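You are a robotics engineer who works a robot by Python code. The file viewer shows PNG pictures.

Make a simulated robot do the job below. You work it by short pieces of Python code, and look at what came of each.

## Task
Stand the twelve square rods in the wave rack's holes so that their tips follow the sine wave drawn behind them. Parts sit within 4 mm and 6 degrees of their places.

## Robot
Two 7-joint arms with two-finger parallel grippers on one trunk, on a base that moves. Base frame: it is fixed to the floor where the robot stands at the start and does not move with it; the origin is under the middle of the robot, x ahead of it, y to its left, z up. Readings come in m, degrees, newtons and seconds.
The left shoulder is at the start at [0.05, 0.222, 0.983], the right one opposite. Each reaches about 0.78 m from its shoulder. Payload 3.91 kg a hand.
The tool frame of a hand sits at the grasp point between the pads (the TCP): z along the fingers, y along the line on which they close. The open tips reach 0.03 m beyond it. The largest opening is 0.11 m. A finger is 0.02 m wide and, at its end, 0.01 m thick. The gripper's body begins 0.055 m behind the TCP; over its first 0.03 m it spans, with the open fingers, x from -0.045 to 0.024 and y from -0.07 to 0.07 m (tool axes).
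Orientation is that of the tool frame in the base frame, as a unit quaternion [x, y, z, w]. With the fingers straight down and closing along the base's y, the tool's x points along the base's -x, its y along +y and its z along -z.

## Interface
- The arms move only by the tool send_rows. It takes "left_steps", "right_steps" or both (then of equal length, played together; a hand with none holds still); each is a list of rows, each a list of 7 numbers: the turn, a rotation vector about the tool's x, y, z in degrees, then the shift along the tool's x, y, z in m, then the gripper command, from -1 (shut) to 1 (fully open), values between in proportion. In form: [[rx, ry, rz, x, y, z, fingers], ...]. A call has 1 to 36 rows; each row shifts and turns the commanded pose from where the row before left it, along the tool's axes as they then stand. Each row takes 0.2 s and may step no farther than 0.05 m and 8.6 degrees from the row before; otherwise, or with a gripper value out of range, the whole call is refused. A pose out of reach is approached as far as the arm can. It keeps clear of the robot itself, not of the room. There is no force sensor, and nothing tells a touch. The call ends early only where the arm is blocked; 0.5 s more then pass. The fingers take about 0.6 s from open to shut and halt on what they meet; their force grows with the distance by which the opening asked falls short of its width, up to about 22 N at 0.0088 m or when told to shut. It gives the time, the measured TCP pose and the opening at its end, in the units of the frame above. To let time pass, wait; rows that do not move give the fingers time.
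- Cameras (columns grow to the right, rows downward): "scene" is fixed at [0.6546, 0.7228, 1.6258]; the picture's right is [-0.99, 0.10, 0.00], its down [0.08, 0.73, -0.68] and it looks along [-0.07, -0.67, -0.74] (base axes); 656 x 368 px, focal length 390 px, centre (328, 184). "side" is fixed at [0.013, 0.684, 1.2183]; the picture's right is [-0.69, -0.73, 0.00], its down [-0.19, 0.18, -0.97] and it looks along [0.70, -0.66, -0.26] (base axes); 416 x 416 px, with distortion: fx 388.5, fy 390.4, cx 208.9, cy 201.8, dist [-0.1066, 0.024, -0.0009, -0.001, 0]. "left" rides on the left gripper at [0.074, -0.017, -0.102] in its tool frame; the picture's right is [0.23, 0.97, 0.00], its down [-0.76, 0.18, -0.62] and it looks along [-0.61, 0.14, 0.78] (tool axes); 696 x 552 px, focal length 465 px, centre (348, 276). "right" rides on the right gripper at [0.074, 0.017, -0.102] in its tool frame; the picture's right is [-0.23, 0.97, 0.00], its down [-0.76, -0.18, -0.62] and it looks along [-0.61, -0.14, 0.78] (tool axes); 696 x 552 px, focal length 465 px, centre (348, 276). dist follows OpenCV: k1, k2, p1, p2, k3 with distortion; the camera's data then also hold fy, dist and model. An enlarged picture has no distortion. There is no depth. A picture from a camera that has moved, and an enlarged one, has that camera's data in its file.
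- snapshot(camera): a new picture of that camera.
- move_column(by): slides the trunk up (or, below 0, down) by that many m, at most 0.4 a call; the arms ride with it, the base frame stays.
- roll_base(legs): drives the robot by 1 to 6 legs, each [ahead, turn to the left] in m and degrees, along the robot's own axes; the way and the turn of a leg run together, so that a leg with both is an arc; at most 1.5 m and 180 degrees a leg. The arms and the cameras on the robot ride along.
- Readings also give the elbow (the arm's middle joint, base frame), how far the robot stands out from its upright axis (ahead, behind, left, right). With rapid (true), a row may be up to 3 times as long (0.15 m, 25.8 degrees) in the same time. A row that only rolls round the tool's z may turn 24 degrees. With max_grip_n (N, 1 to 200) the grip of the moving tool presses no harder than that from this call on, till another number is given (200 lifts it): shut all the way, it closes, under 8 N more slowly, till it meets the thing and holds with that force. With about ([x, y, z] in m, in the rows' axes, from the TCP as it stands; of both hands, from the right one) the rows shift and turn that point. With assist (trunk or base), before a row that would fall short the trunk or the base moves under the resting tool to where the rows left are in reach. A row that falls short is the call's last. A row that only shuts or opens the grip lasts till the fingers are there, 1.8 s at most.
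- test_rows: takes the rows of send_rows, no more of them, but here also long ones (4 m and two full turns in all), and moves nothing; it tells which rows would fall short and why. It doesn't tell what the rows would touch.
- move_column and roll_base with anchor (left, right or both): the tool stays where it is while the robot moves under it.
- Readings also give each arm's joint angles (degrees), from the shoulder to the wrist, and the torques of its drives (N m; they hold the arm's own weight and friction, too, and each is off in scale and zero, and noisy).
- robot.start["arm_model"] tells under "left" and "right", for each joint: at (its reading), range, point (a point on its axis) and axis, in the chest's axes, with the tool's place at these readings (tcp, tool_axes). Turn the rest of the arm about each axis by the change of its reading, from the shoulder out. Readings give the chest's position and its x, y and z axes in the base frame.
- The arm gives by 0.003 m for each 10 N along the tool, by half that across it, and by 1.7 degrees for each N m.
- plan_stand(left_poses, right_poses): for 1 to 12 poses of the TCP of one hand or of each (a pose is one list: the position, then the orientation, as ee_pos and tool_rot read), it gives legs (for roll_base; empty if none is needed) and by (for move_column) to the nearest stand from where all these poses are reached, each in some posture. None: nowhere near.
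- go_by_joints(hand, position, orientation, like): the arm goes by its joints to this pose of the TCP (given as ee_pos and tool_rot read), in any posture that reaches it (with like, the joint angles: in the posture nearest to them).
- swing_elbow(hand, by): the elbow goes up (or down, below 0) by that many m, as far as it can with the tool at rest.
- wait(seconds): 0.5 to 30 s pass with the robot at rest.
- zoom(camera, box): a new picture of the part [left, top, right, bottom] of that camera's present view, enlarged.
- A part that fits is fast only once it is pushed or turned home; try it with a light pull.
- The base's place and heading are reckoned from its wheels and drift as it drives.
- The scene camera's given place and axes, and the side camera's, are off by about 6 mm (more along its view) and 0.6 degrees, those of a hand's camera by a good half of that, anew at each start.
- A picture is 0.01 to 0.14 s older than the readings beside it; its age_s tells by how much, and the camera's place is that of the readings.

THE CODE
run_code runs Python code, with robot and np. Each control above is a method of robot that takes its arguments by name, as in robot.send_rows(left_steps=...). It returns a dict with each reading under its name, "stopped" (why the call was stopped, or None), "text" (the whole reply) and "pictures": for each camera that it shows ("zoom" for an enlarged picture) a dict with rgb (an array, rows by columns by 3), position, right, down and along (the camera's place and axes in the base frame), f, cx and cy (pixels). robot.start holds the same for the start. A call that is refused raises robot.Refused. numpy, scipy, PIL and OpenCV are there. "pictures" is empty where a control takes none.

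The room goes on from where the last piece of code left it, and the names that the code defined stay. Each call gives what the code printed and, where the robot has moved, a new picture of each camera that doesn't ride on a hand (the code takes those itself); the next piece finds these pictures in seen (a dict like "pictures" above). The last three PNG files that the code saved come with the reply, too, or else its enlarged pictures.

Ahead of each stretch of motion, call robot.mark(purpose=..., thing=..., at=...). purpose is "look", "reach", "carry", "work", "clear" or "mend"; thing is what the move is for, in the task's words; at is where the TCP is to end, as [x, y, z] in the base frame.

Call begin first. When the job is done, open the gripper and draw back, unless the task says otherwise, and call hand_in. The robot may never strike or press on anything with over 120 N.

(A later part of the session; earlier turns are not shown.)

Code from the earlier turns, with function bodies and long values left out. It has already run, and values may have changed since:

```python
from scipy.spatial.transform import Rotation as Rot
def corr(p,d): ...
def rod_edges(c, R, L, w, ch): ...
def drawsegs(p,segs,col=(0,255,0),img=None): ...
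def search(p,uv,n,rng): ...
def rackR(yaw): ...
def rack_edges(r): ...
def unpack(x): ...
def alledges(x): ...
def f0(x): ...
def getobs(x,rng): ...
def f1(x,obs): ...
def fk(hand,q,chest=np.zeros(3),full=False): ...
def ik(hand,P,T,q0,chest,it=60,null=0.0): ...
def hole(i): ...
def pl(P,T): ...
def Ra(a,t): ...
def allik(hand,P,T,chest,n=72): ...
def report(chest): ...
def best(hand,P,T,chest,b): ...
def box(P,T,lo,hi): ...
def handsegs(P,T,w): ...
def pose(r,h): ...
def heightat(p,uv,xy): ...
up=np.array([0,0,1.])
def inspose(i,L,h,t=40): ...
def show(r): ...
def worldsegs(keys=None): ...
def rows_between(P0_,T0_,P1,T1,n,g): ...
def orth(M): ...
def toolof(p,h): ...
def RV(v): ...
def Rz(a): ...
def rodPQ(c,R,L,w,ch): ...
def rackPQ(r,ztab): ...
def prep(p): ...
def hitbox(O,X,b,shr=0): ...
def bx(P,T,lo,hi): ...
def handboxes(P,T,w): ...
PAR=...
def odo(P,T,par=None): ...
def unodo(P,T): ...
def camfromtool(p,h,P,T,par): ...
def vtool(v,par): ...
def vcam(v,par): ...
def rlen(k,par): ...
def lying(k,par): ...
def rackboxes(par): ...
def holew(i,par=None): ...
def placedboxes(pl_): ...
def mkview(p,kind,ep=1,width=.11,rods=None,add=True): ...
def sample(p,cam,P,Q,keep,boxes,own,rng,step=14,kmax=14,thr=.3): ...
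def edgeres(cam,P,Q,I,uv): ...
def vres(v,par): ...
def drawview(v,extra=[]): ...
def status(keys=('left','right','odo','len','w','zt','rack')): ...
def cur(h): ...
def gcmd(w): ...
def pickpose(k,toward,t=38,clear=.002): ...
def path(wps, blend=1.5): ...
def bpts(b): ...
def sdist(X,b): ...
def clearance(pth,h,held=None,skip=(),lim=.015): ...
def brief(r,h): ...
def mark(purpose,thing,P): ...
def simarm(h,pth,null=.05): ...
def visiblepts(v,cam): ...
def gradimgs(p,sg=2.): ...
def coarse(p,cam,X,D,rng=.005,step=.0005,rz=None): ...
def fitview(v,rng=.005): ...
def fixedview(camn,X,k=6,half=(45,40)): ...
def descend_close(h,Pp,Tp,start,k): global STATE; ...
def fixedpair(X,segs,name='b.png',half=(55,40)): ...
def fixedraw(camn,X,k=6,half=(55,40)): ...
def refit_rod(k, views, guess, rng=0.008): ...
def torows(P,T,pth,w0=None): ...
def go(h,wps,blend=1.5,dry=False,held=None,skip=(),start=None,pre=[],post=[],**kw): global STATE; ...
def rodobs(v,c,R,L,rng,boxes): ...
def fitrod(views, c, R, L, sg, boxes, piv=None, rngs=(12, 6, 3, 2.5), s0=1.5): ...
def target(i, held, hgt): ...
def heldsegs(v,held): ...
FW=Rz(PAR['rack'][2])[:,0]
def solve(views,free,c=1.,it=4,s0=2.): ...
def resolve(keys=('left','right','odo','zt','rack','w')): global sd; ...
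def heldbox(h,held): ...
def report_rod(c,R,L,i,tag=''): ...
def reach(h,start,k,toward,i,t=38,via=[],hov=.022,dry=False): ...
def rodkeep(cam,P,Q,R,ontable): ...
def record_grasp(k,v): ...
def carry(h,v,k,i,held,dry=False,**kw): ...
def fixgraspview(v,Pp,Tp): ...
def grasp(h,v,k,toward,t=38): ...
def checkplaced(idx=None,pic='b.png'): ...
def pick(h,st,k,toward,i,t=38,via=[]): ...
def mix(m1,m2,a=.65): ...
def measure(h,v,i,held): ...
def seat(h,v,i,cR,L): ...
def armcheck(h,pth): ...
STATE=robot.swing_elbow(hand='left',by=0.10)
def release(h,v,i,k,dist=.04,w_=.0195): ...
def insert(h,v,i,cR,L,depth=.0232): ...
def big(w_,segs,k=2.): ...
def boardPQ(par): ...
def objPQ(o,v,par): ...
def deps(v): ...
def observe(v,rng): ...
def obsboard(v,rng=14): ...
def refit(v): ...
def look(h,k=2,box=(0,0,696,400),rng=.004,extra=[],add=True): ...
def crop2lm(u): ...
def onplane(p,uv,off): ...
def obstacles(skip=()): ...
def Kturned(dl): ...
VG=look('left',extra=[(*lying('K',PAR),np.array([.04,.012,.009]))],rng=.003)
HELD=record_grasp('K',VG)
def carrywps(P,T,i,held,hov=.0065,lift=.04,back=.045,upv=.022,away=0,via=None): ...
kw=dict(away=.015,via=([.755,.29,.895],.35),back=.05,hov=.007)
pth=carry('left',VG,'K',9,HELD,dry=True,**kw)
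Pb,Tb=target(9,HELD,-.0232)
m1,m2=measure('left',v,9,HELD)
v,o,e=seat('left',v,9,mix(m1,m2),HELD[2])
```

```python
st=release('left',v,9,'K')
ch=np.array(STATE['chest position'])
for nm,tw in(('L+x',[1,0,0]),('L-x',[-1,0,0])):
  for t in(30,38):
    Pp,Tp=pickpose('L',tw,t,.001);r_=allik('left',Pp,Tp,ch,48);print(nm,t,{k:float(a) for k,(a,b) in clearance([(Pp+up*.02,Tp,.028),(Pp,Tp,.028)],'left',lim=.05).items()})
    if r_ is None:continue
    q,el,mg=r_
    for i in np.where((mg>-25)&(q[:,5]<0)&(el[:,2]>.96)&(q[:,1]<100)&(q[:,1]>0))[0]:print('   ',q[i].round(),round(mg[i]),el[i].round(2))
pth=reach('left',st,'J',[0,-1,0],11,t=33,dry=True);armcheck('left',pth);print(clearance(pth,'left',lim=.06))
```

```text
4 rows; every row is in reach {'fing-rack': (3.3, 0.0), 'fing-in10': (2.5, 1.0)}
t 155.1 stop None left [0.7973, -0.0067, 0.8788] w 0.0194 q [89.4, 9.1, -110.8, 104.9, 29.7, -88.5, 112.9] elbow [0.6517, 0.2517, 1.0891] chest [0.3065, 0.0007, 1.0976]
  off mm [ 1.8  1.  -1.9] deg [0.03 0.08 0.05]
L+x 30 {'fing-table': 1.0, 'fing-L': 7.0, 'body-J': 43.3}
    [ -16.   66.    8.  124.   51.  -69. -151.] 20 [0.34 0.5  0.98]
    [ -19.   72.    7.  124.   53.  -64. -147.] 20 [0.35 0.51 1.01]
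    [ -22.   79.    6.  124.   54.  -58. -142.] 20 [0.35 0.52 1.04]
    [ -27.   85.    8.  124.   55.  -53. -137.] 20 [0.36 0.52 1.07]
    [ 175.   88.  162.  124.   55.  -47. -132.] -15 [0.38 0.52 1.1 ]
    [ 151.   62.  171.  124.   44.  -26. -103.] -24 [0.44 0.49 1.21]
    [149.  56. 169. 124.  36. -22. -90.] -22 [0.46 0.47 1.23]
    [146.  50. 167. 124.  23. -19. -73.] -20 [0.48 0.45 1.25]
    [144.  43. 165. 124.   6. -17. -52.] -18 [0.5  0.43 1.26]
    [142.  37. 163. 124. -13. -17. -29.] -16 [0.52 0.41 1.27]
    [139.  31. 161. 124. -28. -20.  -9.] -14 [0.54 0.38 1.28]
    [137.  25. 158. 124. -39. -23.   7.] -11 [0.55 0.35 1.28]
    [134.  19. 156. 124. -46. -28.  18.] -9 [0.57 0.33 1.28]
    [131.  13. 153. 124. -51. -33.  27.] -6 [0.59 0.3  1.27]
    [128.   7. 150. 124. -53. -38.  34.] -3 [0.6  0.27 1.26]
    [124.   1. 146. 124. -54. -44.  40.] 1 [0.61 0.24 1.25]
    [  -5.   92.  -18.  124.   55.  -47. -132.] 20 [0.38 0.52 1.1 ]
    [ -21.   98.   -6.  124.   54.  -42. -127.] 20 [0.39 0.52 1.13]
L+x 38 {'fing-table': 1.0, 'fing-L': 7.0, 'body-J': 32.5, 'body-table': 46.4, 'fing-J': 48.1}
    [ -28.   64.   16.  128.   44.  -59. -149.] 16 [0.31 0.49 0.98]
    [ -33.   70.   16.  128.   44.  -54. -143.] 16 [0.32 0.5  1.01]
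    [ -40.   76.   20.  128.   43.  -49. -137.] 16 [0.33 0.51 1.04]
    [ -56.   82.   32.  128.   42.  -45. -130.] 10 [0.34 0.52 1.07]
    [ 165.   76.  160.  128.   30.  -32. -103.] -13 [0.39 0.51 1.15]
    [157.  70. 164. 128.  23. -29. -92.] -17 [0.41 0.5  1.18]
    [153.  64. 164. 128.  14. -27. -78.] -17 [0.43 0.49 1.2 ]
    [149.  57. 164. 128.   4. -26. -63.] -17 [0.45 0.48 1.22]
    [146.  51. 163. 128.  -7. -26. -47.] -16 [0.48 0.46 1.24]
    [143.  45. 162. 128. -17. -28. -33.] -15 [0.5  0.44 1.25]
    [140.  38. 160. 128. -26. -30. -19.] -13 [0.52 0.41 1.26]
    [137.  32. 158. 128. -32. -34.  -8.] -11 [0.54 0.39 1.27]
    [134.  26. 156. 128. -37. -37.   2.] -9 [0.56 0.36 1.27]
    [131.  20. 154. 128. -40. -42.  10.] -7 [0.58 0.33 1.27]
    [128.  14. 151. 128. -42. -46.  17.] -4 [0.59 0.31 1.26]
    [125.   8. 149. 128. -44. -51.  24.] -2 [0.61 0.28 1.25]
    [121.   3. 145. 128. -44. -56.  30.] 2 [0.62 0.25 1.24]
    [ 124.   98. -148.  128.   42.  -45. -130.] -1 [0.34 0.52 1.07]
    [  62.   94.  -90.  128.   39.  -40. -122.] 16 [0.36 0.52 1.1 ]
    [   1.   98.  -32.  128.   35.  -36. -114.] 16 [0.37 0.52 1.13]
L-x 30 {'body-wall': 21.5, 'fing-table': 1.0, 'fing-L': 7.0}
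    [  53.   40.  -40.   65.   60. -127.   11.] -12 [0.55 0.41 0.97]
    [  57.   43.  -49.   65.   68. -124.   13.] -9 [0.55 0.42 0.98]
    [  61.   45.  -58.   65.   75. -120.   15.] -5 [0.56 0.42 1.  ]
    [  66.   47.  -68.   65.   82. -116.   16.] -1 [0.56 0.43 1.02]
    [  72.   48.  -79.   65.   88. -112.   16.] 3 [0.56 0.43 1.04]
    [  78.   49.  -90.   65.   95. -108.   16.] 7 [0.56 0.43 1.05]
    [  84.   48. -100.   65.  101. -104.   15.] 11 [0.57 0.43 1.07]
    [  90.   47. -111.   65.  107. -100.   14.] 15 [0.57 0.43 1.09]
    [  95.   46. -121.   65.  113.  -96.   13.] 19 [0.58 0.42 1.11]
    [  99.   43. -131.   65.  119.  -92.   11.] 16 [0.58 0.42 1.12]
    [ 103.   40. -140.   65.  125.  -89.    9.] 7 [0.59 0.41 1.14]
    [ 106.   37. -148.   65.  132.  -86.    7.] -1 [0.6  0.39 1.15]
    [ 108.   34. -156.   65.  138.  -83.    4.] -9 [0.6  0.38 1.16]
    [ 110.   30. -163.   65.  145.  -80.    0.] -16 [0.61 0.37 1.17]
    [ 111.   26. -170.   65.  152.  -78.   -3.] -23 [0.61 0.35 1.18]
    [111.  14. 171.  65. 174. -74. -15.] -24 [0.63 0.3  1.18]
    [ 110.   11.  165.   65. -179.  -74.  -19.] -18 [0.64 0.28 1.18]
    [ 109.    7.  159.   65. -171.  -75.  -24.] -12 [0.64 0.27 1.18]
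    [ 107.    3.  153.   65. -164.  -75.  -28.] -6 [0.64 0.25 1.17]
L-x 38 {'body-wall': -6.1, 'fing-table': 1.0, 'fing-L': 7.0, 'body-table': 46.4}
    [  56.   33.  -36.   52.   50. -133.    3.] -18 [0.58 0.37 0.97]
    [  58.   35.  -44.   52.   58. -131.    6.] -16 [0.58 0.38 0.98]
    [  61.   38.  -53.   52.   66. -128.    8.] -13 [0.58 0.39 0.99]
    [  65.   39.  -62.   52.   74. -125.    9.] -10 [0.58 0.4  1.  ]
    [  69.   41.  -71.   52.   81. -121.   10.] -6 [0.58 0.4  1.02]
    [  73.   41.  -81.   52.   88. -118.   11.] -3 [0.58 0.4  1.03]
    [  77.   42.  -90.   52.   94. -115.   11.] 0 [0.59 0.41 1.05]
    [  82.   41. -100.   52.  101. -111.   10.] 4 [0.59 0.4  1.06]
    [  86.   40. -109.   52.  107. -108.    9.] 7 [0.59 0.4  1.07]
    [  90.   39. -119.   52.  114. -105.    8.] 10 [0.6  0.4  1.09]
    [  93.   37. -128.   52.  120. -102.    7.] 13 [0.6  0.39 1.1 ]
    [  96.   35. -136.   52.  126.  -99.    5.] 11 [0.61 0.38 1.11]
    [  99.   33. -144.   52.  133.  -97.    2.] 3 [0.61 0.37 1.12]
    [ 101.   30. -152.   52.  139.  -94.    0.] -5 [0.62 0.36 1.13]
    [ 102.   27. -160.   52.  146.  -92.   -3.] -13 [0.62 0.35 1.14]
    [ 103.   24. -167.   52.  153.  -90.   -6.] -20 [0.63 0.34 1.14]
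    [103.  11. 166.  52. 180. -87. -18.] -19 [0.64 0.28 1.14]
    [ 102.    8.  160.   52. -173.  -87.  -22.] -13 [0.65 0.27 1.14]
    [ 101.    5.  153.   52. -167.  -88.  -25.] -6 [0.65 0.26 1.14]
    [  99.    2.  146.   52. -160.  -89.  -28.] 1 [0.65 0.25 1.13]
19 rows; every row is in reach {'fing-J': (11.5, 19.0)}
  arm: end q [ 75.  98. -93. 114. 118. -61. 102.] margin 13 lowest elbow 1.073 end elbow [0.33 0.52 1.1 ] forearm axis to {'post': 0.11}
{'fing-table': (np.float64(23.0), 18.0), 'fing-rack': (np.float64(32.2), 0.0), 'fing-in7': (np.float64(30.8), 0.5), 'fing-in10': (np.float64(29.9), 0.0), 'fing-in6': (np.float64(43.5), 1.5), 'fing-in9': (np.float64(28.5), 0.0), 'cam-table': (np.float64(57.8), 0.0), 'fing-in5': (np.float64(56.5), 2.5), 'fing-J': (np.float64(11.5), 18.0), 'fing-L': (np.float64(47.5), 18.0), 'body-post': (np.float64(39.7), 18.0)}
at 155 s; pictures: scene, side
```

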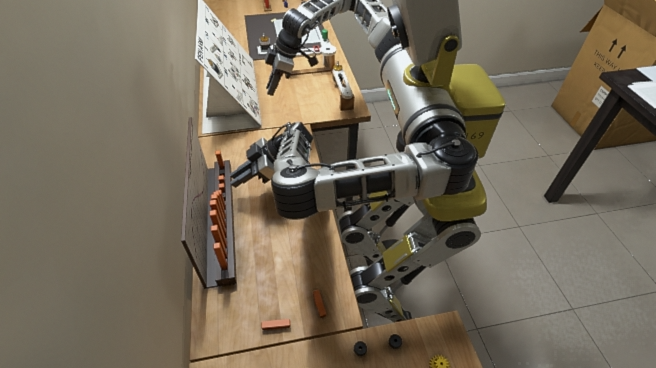

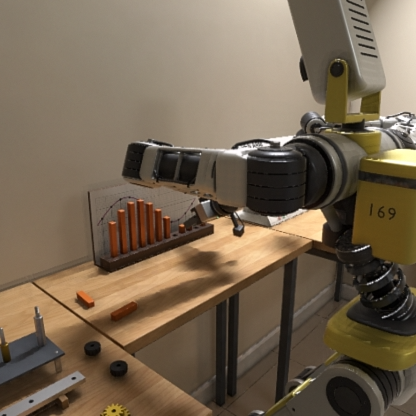

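```python
def nominal_held(k,tw,t):
    Pp,Tp=pickpose(k,tw,t,.001);c,R=lying(k,PAR)
    if R[:,0]@Tp[:,0]<0:R=R@np.diag([-1,-1,1.])
    return Pp,Tp,(Tp.T@(c-Pp),Tp.T@R,rlen(k,PAR))
def roundtrip(k,tw,t,i,via=[],**kw):
    Pp,Tp,held=nominal_held(k,tw,t)
    p1=path([(*st,.02)]+via+[(Pp+up*.052,Tp,.028),(Pp+up*.022,Tp,.028,.025)],2)+[(Pp,Tp,.028)]
    p2=path([(Pp,Tp,0.)]+carrywps(Pp,Tp,i,held,**kw),2)+[(*target(i,held,-.023),0.)]
    al=p1[1::2]+[p1[-1]]+p2[1::2]+[p2[-1]]
    print(k,tw,t,len(p1),len(p2),robot.test_rows(left_steps=torows(*st,al,.02))['text'])
    armcheck('left',p1);armcheck('left',p1+p2)
    f=lambda d:{a:float(b[0]) for a,b in d.items()}
    print('  ',f(clearance(p1[1:],'left',None,(k,),lim=.03)));print('  ',f(clearance(p2[1:-5],'left',held,(k,),lim=.03)),f(clearance(p2[-2:],'left',None,(k,),lim=.03)))
    return p1,p2
roundtrip('L',[-1,0,0],30,8);roundtrip('L',[-1,0,0],30,11)
a,b=roundtrip('J',[0,-1,0],33,11);simarm('left',(a+b)[::3],0)
a,b=roundtrip('J',[0,1,0],36,11);simarm('left',(a+b)[::3],0)
```

```text
L [-1, 0, 0] 30 16 19 every row is in reach
  arm: end q [  89.   47. -110.   65.  106. -100.   15.] margin 11 lowest elbow 1.087 end elbow [0.57 0.43 1.09] forearm axis to {'board': 0.106, 'wall': 0.08}
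  arm: end q [  89.   13. -116.  102.   22.  -83.  115.] margin 11 lowest elbow 1.081 end elbow [0.65 0.27 1.08] forearm axis to {'board': 0.106, 'wall': 0.08}
   {'fing-in7': 22.2, 'fing-in9': 27.4, 'fing-in6': 25.5, 'fing-in5': 29.2, 'body-in2': 21.0, 'body-in3': 26.0, 'body-in1': 21.2, 'body-wall': 21.5, 'fing-table': 1.0}
   {'body-wall': 28.7, 'fing-table': 22.9, 'rod-table': 20.0, 'rod-rack': 29.7, 'rod-in7': 28.9} {'fing-in7': 5.4, 'fing-in9': 5.4, 'fing-rack': 6.7, 'cam-table': 26.4}
L [-1, 0, 0] 30 16 19 every row is in reach
  arm: end q [  89.   47. -110.   65.  106. -100.   15.] margin 11 lowest elbow 1.087 end elbow [0.57 0.43 1.09] forearm axis to {'board': 0.106, 'wall': 0.08}
  arm: end q [  90.   -5. -117.   85.   31.  -81.  116.] margin 11 lowest elbow 1.086 end elbow [0.65 0.18 1.09] forearm axis to {'board': 0.106, 'wall': 0.08}
   {'fing-in7': 22.2, 'fing-in9': 27.4, 'fing-in6': 25.5, 'fing-in5': 29.2, 'body-in2': 21.0, 'body-in3': 26.0, 'body-in1': 21.2, 'body-wall': 21.5, 'fing-table': 1.0}
   {'body-wall': 28.8, 'fing-table': 23.1, 'rod-table': 20.2, 'body-in1': 23.8, 'body-in2': 25.9, 'rod-rack': 29.8} {'fing-in12': 5.4, 'fing-in10': 5.4, 'fing-rack': 6.7, 'cam-table': 26.4}
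J [0, -1, 0] 33 20 23 every row is in reach
  arm: end q [ 73.  97. -96. 112. 118. -57. 100.] margin 13 lowest elbow 1.073 end elbow [0.34 0.52 1.1 ] forearm axis to {'post': 0.089}
  arm: end q [  87.   -3. -112.   85.   31.  -81.  111.] margin 11 lowest elbow 1.072 end elbow [0.65 0.19 1.07] forearm axis to {'post': 0.089}
   {'fing-table': 1.0, 'body-post': 27.6}
   {'fing-table': 22.9, 'rod-table': 20.7} {'fing-in12': 5.4, 'fing-in10': 5.4, 'fing-rack': 7.2}
[  89.   10. -110.  106.   31.  -89.  114.] 0.0 [0.65 0.26 1.09]
[  87.   24. -103.  117.   39.  -90.  123.] 0.0 [0.64 0.33 1.08]
[ 84.  43. -95. 127.  51. -85. 130.] 0.0 [0.59 0.41 1.07]
[ 81.  64. -88. 131.  67. -75. 131.] 0.0 [0.5  0.48 1.07]
[ 78.  83. -86. 128.  88. -65. 122.] 0.0 [0.41 0.52 1.09]
[ 76.  97. -87. 119. 113. -64. 108.] 0.0 [0.34 0.52 1.1 ]
[ 73.  98. -92. 114. 119. -61. 102.] 0.0 [0.33 0.52 1.1 ]
[ 73.  98. -91. 115. 116. -61. 102.] 0.0 [0.33 0.52 1.1 ]
[ 75.  90. -85. 127.  96. -63. 117.] 0.0 [0.38 0.52 1.09]
[ 78.  70. -84. 133.  72. -73. 132.] 0.0 [0.48 0.49 1.07]
[ 82.  45. -89. 130.  56. -87. 135.] 0.0 [0.58 0.42 1.07]
[ 86.  24. -96. 119.  46. -94. 129.] 0.0 [0.64 0.32 1.08]
[  90.    6. -103.  105.   38.  -94.  117.] 0.0 [0.65 0.23 1.09]
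[  90.   -2. -108.   91.   33.  -87.  109.] 0.0 [0.65 0.2  1.09]
[  86.   -3. -111.   85.   30.  -82.  110.] 0.0 [0.65 0.19 1.07]
J [0, 1, 0] 36 20 22 every row is in reach
  arm: end q [ 107.   46. -135.  123.   79.  -92.   -4.] margin 12 lowest elbow 1.09 end elbow [0.57 0.43 1.15] forearm axis to {}
  arm: end q [  91.   -4. -115.   85.   37.  -78.  112.] margin 12 lowest elbow 1.09 end elbow [0.65 0.18 1.09] forearm axis to {}
   {'fing-table': 1.0}
   {'fing-table': 23.2, 'rod-table': 20.9} {'fing-in12': 5.4, 'fing-in10': 5.4, 'fing-rack': 7.8}
[  90.   10. -111.  106.   31.  -88.  111.] 0.0 [0.65 0.25 1.09]
[  96.   22. -112.  116.   45.  -80.   93.] 0.0 [0.64 0.32 1.12]
[ 103.   32. -115.  122.   62.  -75.   67.] 0.0 [0.61 0.37 1.15]
[ 109.   40. -119.  124.   77.  -78.   40.] 0.0 [0.59 0.4  1.17]
[ 113.   44. -124.  124.   85.  -86.   16.] 0.0 [0.57 0.42 1.17]
[ 115.   48. -131.  126.   86.  -95.   -3.] 0.0 [0.55 0.43 1.17]
[ 111.   47. -135.  125.   82.  -94.   -5.] 0.0 [0.56 0.43 1.16]
[ 111.   48. -134.  125.   81.  -93.   -4.] 0.0 [0.56 0.44 1.16]
[ 112.   46. -126.  126.   85.  -88.   12.] 0.0 [0.56 0.42 1.17]
[ 110.   38. -118.  124.   81.  -80.   37.] 0.0 [0.59 0.39 1.17]
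[ 107.   28. -114.  121.   71.  -76.   64.] 0.0 [0.62 0.35 1.17]
[ 103.   15. -111.  114.   57.  -79.   91.] 0.0 [0.64 0.28 1.16]
[  98.   -0. -110.   99.   45.  -85.  111.] 0.0 [0.65 0.2  1.13]
[  95.   -3. -112.   88.   41.  -80.  110.] 0.0 [0.65 0.19 1.11]
at 155 s; pictures: scene, side
```

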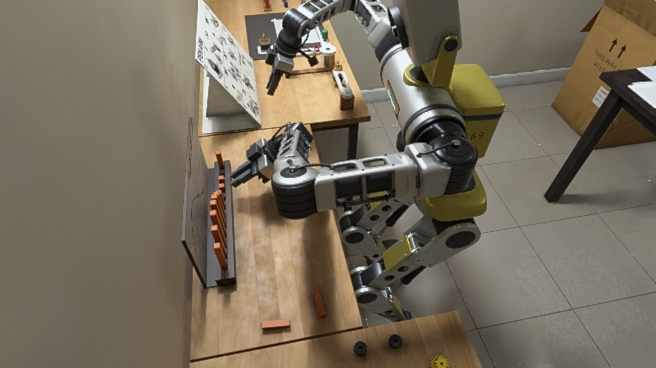

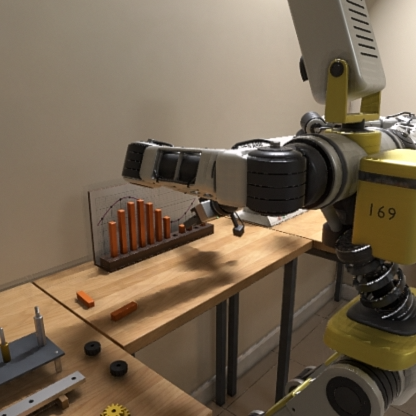

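```python
Pp,Tp=pickpose('L',[-1,0,0],30,.001);rv=Rot.from_matrix(st[1].T@Tp).as_rotvec()
via=[((st[0]+Pp+up*.052)/2-FW*.015,st[1]@RV(rv*.48),.028)]
VG,HELD=pick('left',st,'L',[-1,0,0],8,30,via=via)
kw=dict(back=.05,hov=.007,away=.006)
pth=carry('left',VG,'L',8,HELD,dry=True,**kw);armcheck('left',pth);print(clearance(pth[1:-4],'left',HELD,lim=.03))
```

```text
15 rows; every row is in reach {'fing-L': (11.5, 15.0)}
t 158.4 stop None left [0.7454, 0.3769, 0.8537] w 0.0284 q [91.2, 48.5, -108.9, 65.9, 105.7, -103.2, 15.0] elbow [0.5683, 0.4338, 1.0932] chest [0.3064, 0.0008, 1.098]
  off mm [ 1.6  2.2 -0.4] deg [ 0.37  0.13 -0.2 ]
coarse [ 0.4 -0.6  1. ] 0.3 fit [-0.4 -0.   0.8 -0.1  0.4 -1. ] 34 0.11
[ -2.5  -1.3 -23.6]
5 rows; every row is in reach {'fing-table': (1.0, 3.0)}
t 160.6 stop None left [0.7433, 0.3738, 0.8316] w 0.0135 q [88.4, 48.5, -108.6, 66.0, 105.0, -100.2, 14.9] elbow [0.5678, 0.4329, 1.0825] chest [0.3065, 0.0007, 1.098]
  off mm [-0.5 -0.9 -0.5] deg [-0.11 -0.34 -0.2 ]
no features
  rod fit d [ 0.49  0.26 -0.26] [0.   0.   0.07] sd [0.1 0.1 0.3 2.  2.  4.4] [51] 0.08
  in tool [ 7.47 -0.28 33.56] [ 0.866  -0.0011  0.5001] axis off 5.66 apex from foot 47.49
18 rows; every row is in reach {'fing-table': (1.0, 0.0), 'rod-table': (-0.3, 0.0), 'fing-in7': (5.2, 17.5), 'rod-rack': (7.0, 18.0), 'rod-in7': (14.9, 16.5), 'rod-in9': (14.9, 18.0), 'fing-in9': (15.0, 18.0)}
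  arm: end q [  91.   14. -113.  105.   25.  -84.  112.] margin 14 lowest elbow 1.089 end elbow [0.65 0.28 1.1 ] forearm axis to {'board': 0.111, 'wall': 0.082}
{'fing-table': (np.float64(23.3), 0.0), 'rod-table': (np.float64(20.1), 0.0)}
at 161 s; pictures: scene, side, a.png, c.png
```

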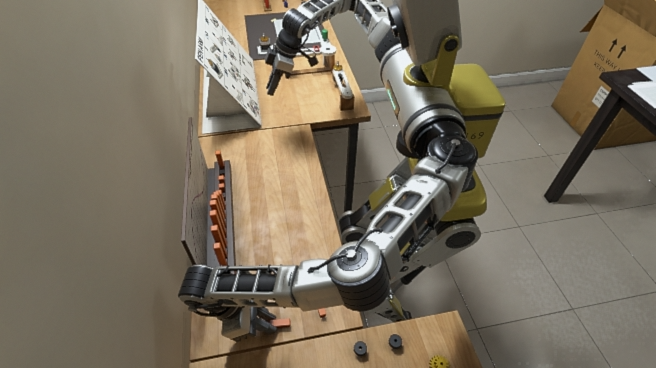

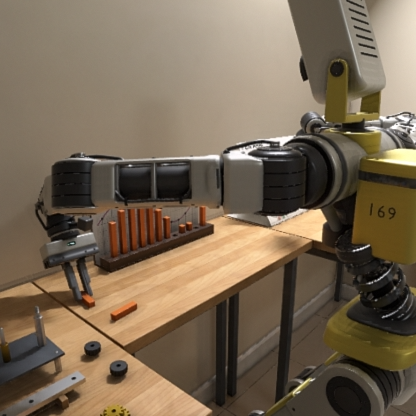

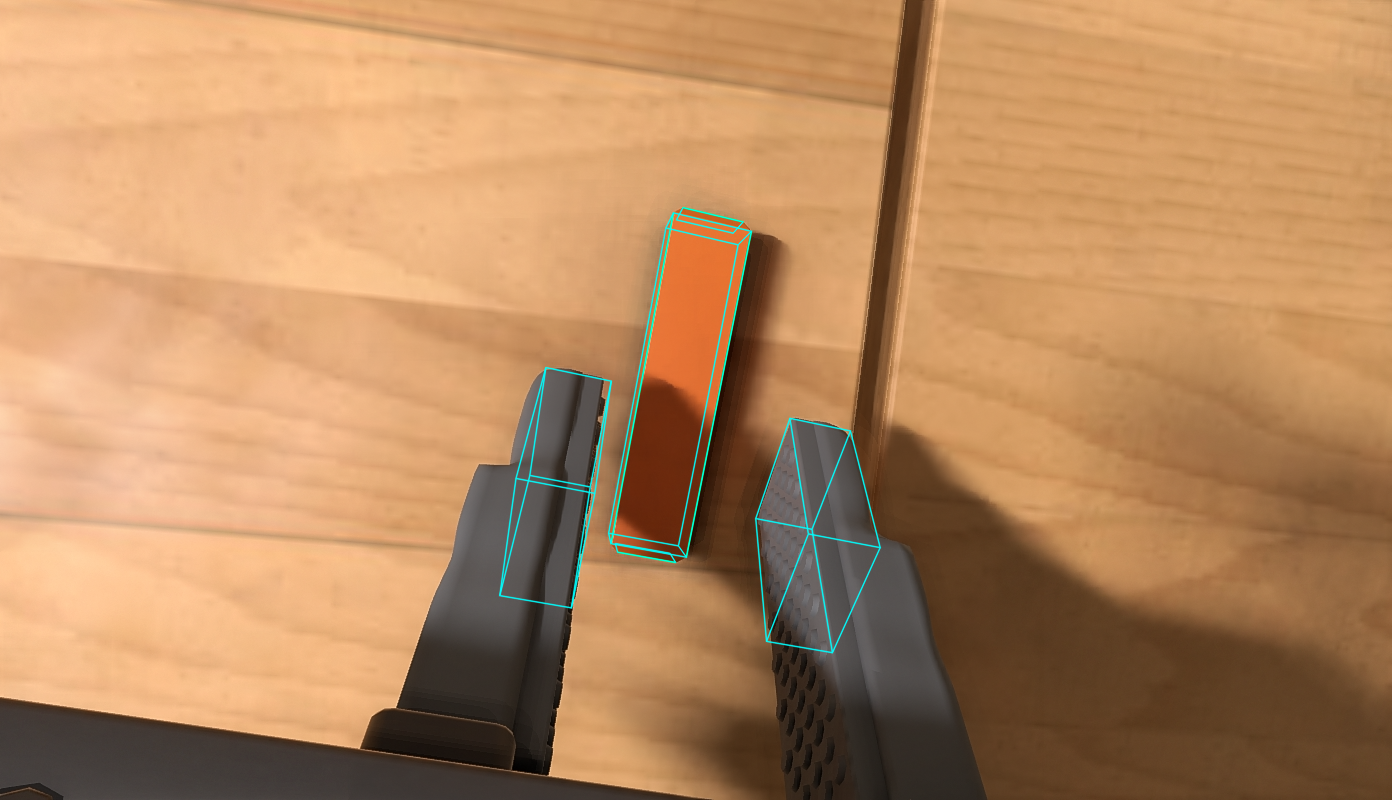

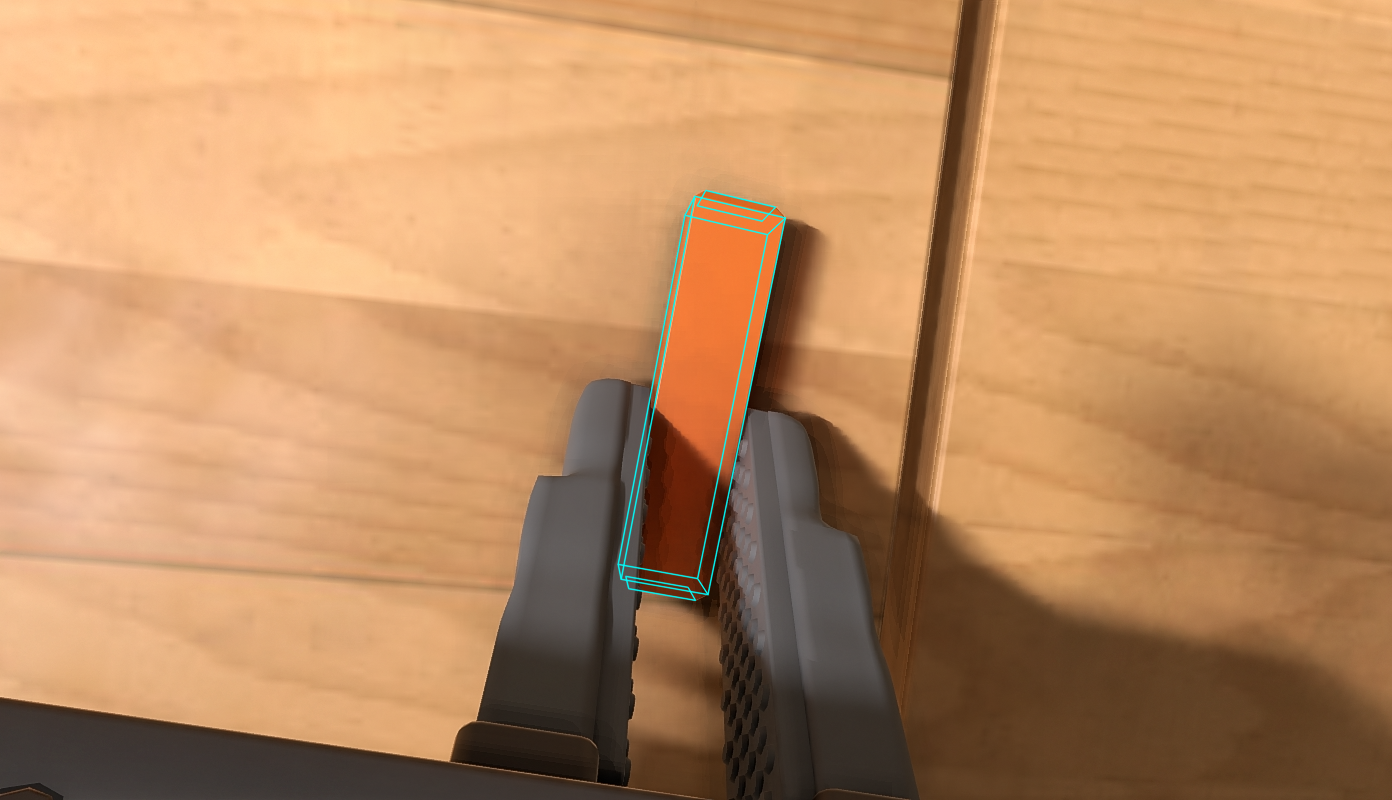

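```python
v=carry('left',VG,'L',8,HELD,**kw)
m1,m2=measure('left',v,8,HELD)
fixedpair(holew(8)+up*.03,list(zip(*rodPQ(*mix(m1,m2),HELD[2],*PAR['w']))),half=(36,30))
```

```text
18 rows; every row is in reach {'fing-table': (1.0, 0.0), 'rod-table': (-0.3, 0.0), 'fing-in7': (5.2, 17.5), 'rod-rack': (7.0, 18.0), 'rod-in7': (14.9, 16.5), 'rod-in9': (14.9, 18.0), 'fing-in9': (15.0, 18.0)}
t 164.7 stop None left [0.8246, 0.0249, 0.8914] w 0.0135 q [89.6, 15.1, -111.7, 105.6, 23.6, -85.0, 111.5] elbow [0.6467, 0.2816, 1.088] chest [0.3072, 0.0, 1.1001]
  off mm [-0.8 -0.1  0.8] deg [-0.3  -0.08  0.14]
  board only [-0.2 -0.2  0.5 -0.7  0.2  0.5] 69 [10 12 16 17 18 19 20 21 22 23]
  refit [-0.1 -0.2  0.7 -0.2  1.1  0.4] {'rack': 45, 'board': 69} 0.24
  predicted bottom rel hole (fwd,left,up) [-1.96 -0.37  8.15] tilt [-0.27  0.05 -0.07]
  rod fit d [-0.03  0.05  0.02] [-0.   -0.01 -0.06] sd [0.1 0.1 0.2 2.  3.  3. ] [42] 0.24
  hand cam bottom rel hole (fwd,left,up) [-1.99 -0.38  8.18] tilt [-0.22  0.07 -0.07]
  rod fit d [0.   0.01 0.4 ] [-0.    0.02 -0.  ] sd [0.3 0.2 0.3 2.  7.3 2. ] [5] 0.13
  scene cam bottom rel hole (fwd,left,up) [-2.38 -0.38  8.17] tilt [-0.22  0.05 -0.07]
at 165 s; pictures: scene, side, a.png, b.png
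```

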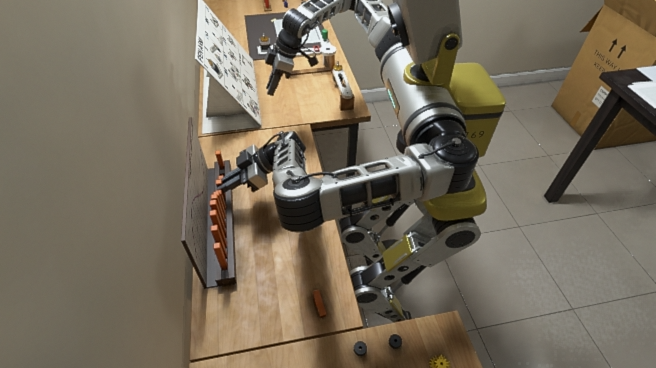

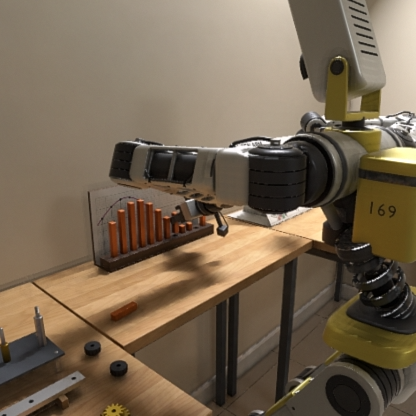

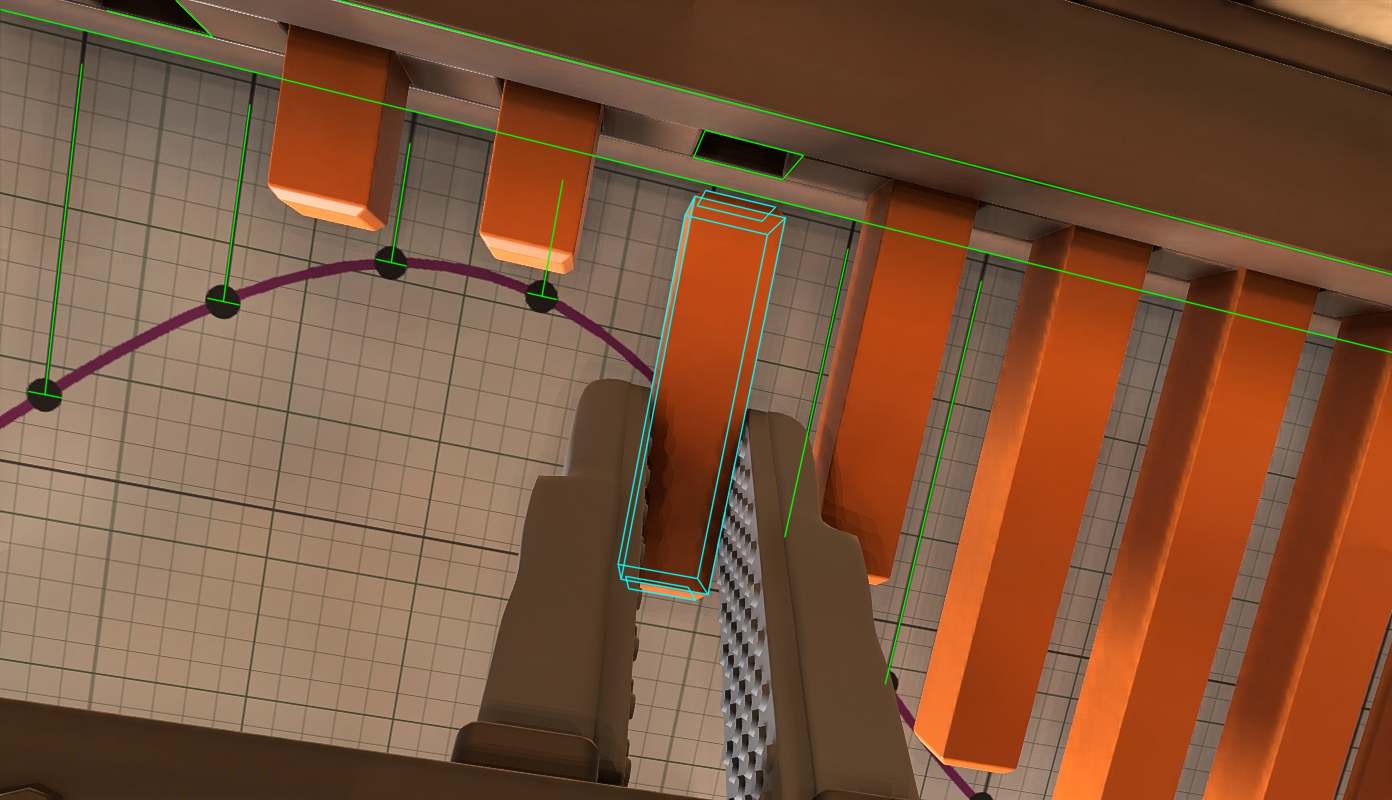

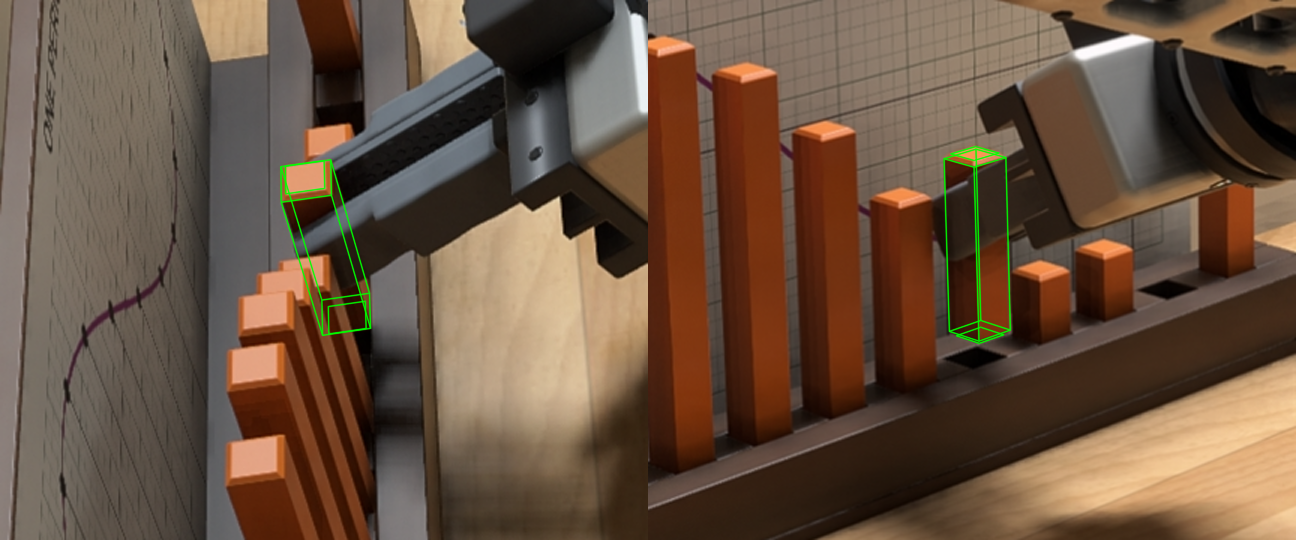

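```python
v,o,e=seat('left',v,8,mix(m1,m2,.2),HELD[2])
```

```text
7 rows; every row is in reach {'fing-in7': (5.1, 3.0), 'rod-rack': (-14.7, 5.5), 'rod-in9': (14.5, 0.0), 'fing-in9': (5.7, 7.0), 'rod-in7': (14.9, 3.5), 'rod-table': (6.5, 7.0), 'fing-rack': (6.9, 7.0)}
t 166.4 stop None left [0.8258, 0.0238, 0.859] w 0.0135 q [86.3, 13.5, -114.5, 102.1, 20.4, -83.5, 113.5] elbow [0.6494, 0.2749, 1.0724] chest [0.3072, 0.0, 1.1003]
  off mm [ 0.3 -1.3 -1.4] deg [ 0.23 -0.15  0.02]
  board only [ 0.6 -0.7 -0.  -0.4  0.1  0.7] 46 [10 18 19 20 21 22]
  refit [ 0.7 -0.7  0.2 -0.7  0.6  0.6] {'rack': 39, 'board': 46} 0.3
  seated (by hand pose) bottom rel hole (fwd,left,up) [  0.24  -0.58 -23.86] tilt [ 0.24 -0.11  0.  ]
at 166 s; pictures: scene, side, a.png, b.png
```

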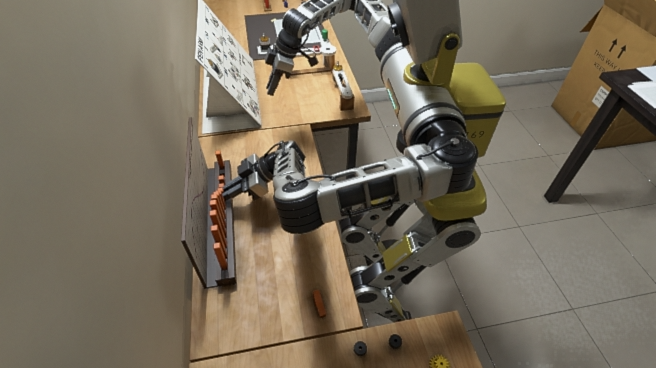

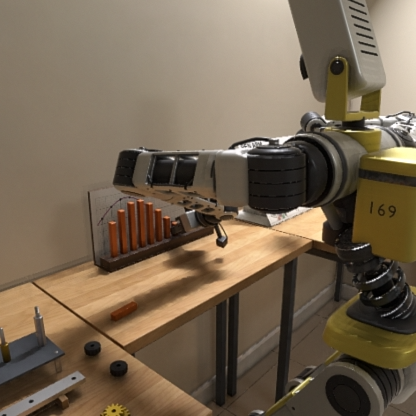

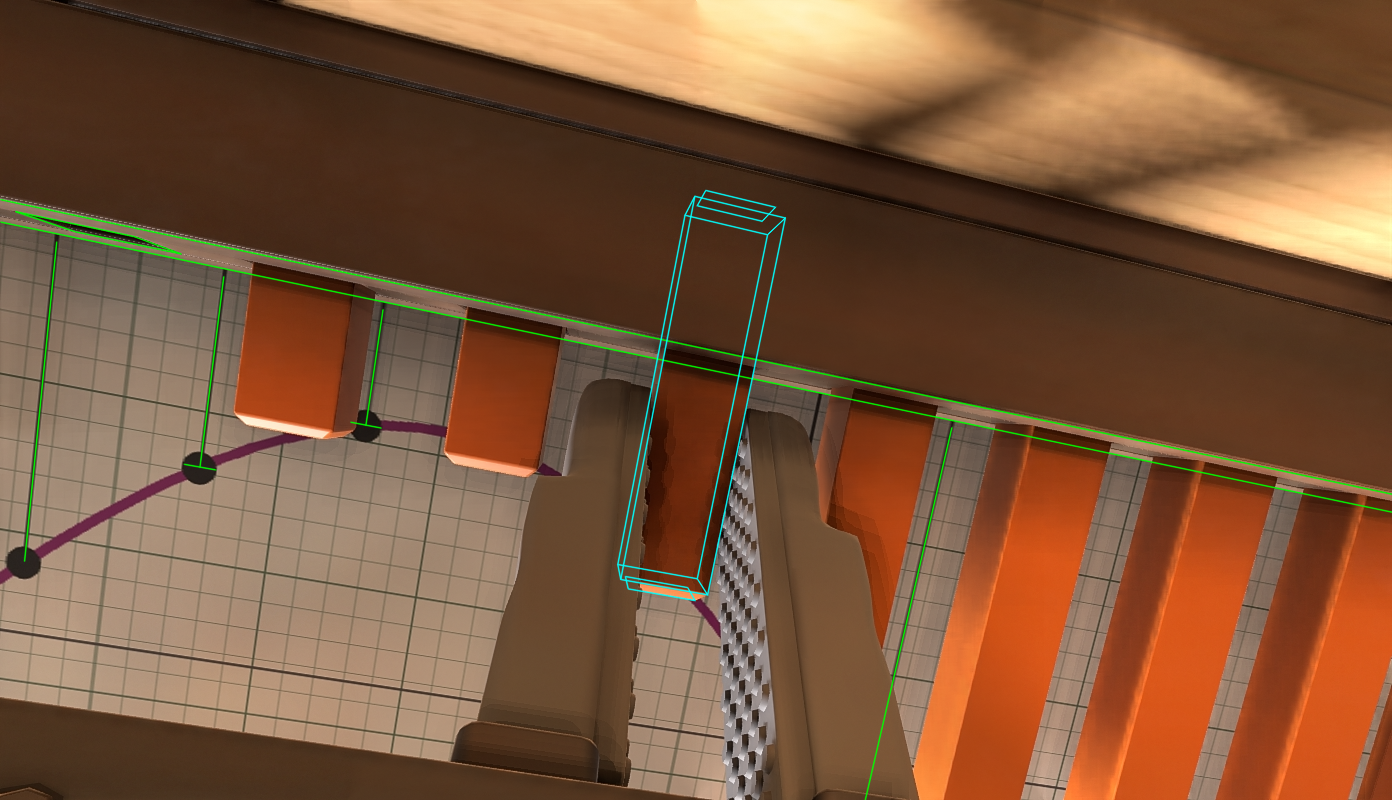

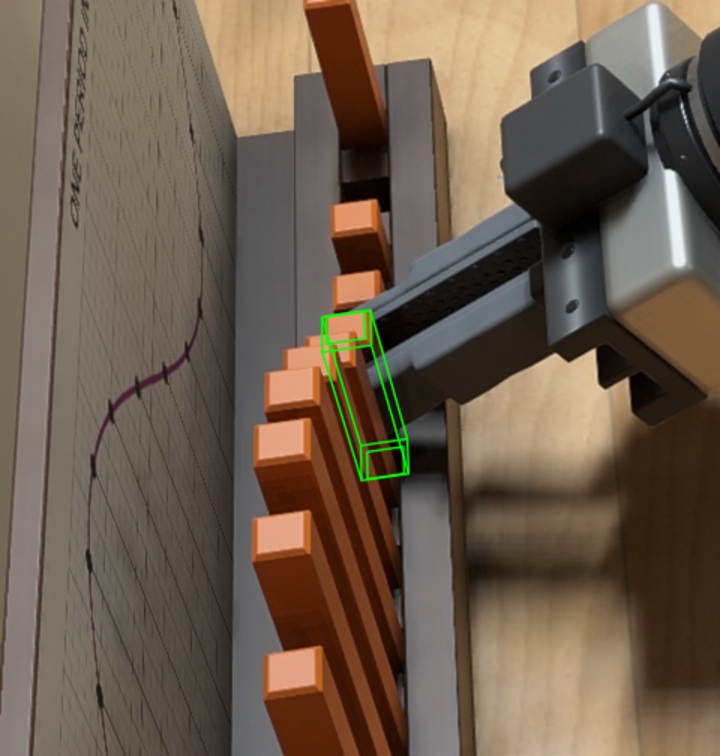

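```python
st=release('left',v,8,'L')
a,b=roundtrip('J',[0,1,0],36,11,back=.05,hov=.007)
```

```text
4 rows; every row is in reach {'fing-rack': (6.2, 0.0), 'fing-in7': (2.6, 0.0), 'fing-in9': (1.7, 0.0)}
t 167.9 stop None left [0.7915, 0.0226, 0.8792] w 0.0197 q [89.3, 13.7, -113.9, 110.7, 23.1, -90.2, 115.7] elbow [0.6514, 0.2745, 1.0854] chest [0.3077, 0.0005, 1.0974]
  off mm [ 0.4  1.2 -0.4] deg [-0.02 -0.06  0.01]
J [0, 1, 0] 36 20 22 every row is in reach
  arm: end q [ 110.   44. -140.  123.   81.  -89.   -3.] margin 7 lowest elbow 1.089 end elbow [0.57 0.42 1.16] forearm axis to {}
  arm: end q [  93.   -5. -118.   85.   40.  -76.  114.] margin 7 lowest elbow 1.089 end elbow [0.65 0.18 1.11] forearm axis to {}
   {'fing-in7': 28.7, 'fing-table': 1.0}
   {'fing-table': 23.6, 'rod-table': 21.2} {'fing-in12': 5.4, 'fing-in10': 5.4, 'fing-rack': 7.8}
at 168 s; pictures: scene, side
```

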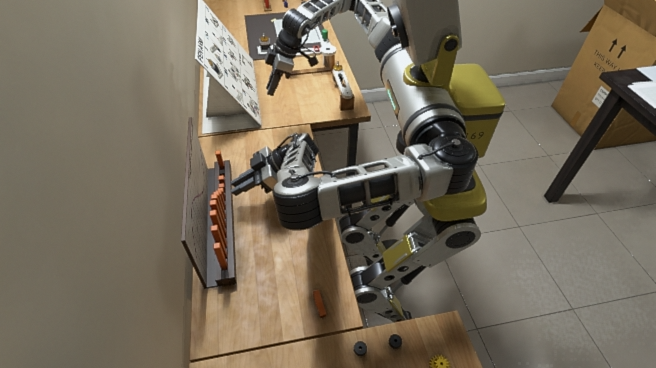

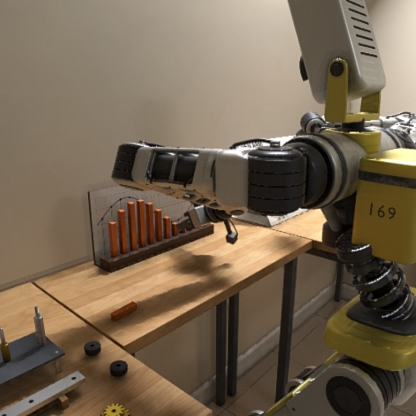

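```python
VG,HELD=pick('left',st,'J',[0,1,0],11,36)
kw=dict(back=.05,hov=.007)
pth=carry('left',VG,'J',11,HELD,dry=True,**kw);armcheck('left',pth);print(clearance(pth[1:-4],'left',HELD,lim=.03))
```

```text
19 rows; every row is in reach {'fing-J': (11.5, 19.0)}
t 172.1 stop None left [0.6313, 0.3134, 0.851] w 0.0276 q [107.5, 49.6, -131.3, 124.9, 79.2, -96.3, -5.9] elbow [0.5596, 0.4408, 1.1483] chest [0.3073, 0.0002, 1.0988]
  off mm [ 2.7  0.4 -2.3] deg [-0.42 -0.24  0.06]
coarse [-1.4  1.  -0.2] 0.3 fit [ 1.  -1.   0.5  0.4  0.3 -0.8] 33 0.23
[ -2.    0.6 -21.3]
5 rows; every row is in reach {'fing-table': (1.0, 3.0)}
t 174.3 stop None left [0.6275, 0.3145, 0.83] w 0.0135 q [103.9, 48.1, -132.2, 123.4, 76.8, -94.6, -4.4] elbow [0.564, 0.4372, 1.1362] chest [0.3073, 0.0003, 1.0988]
  off mm [-1.1  1.5 -1.3] deg [ 0.23  0.02 -0.05]
no features
  rod fit d [0.55 0.3  0.19] [-0.   -0.    0.08] sd [0.1 0.1 0.3 2.  2.  4.7] [51] 0.15
  in tool [ 7.32 -0.32 35.04] [ 0.809  -0.0014  0.5878] axis off 6.11 apex from foot 47.55
21 rows; every row is in reach {'fing-table': (1.0, 0.0), 'rod-table': (0.1, 0.0), 'fing-in12': (5.7, 21.0), 'rod-rack': (7.0, 21.0), 'rod-in12': (14.9, 21.0), 'rod-in10': (14.9, 19.5)}
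  arm: end q [  92.   -2. -110.   87.   38.  -81.  108.] margin 16 lowest elbow 1.102 end elbow [0.65 0.19 1.1 ] forearm axis to {}
{'fing-table': (np.float64(23.6), 0.0), 'rod-table': (np.float64(21.4), 0.0)}
at 174 s; pictures: scene, side, a.png, c.png
```

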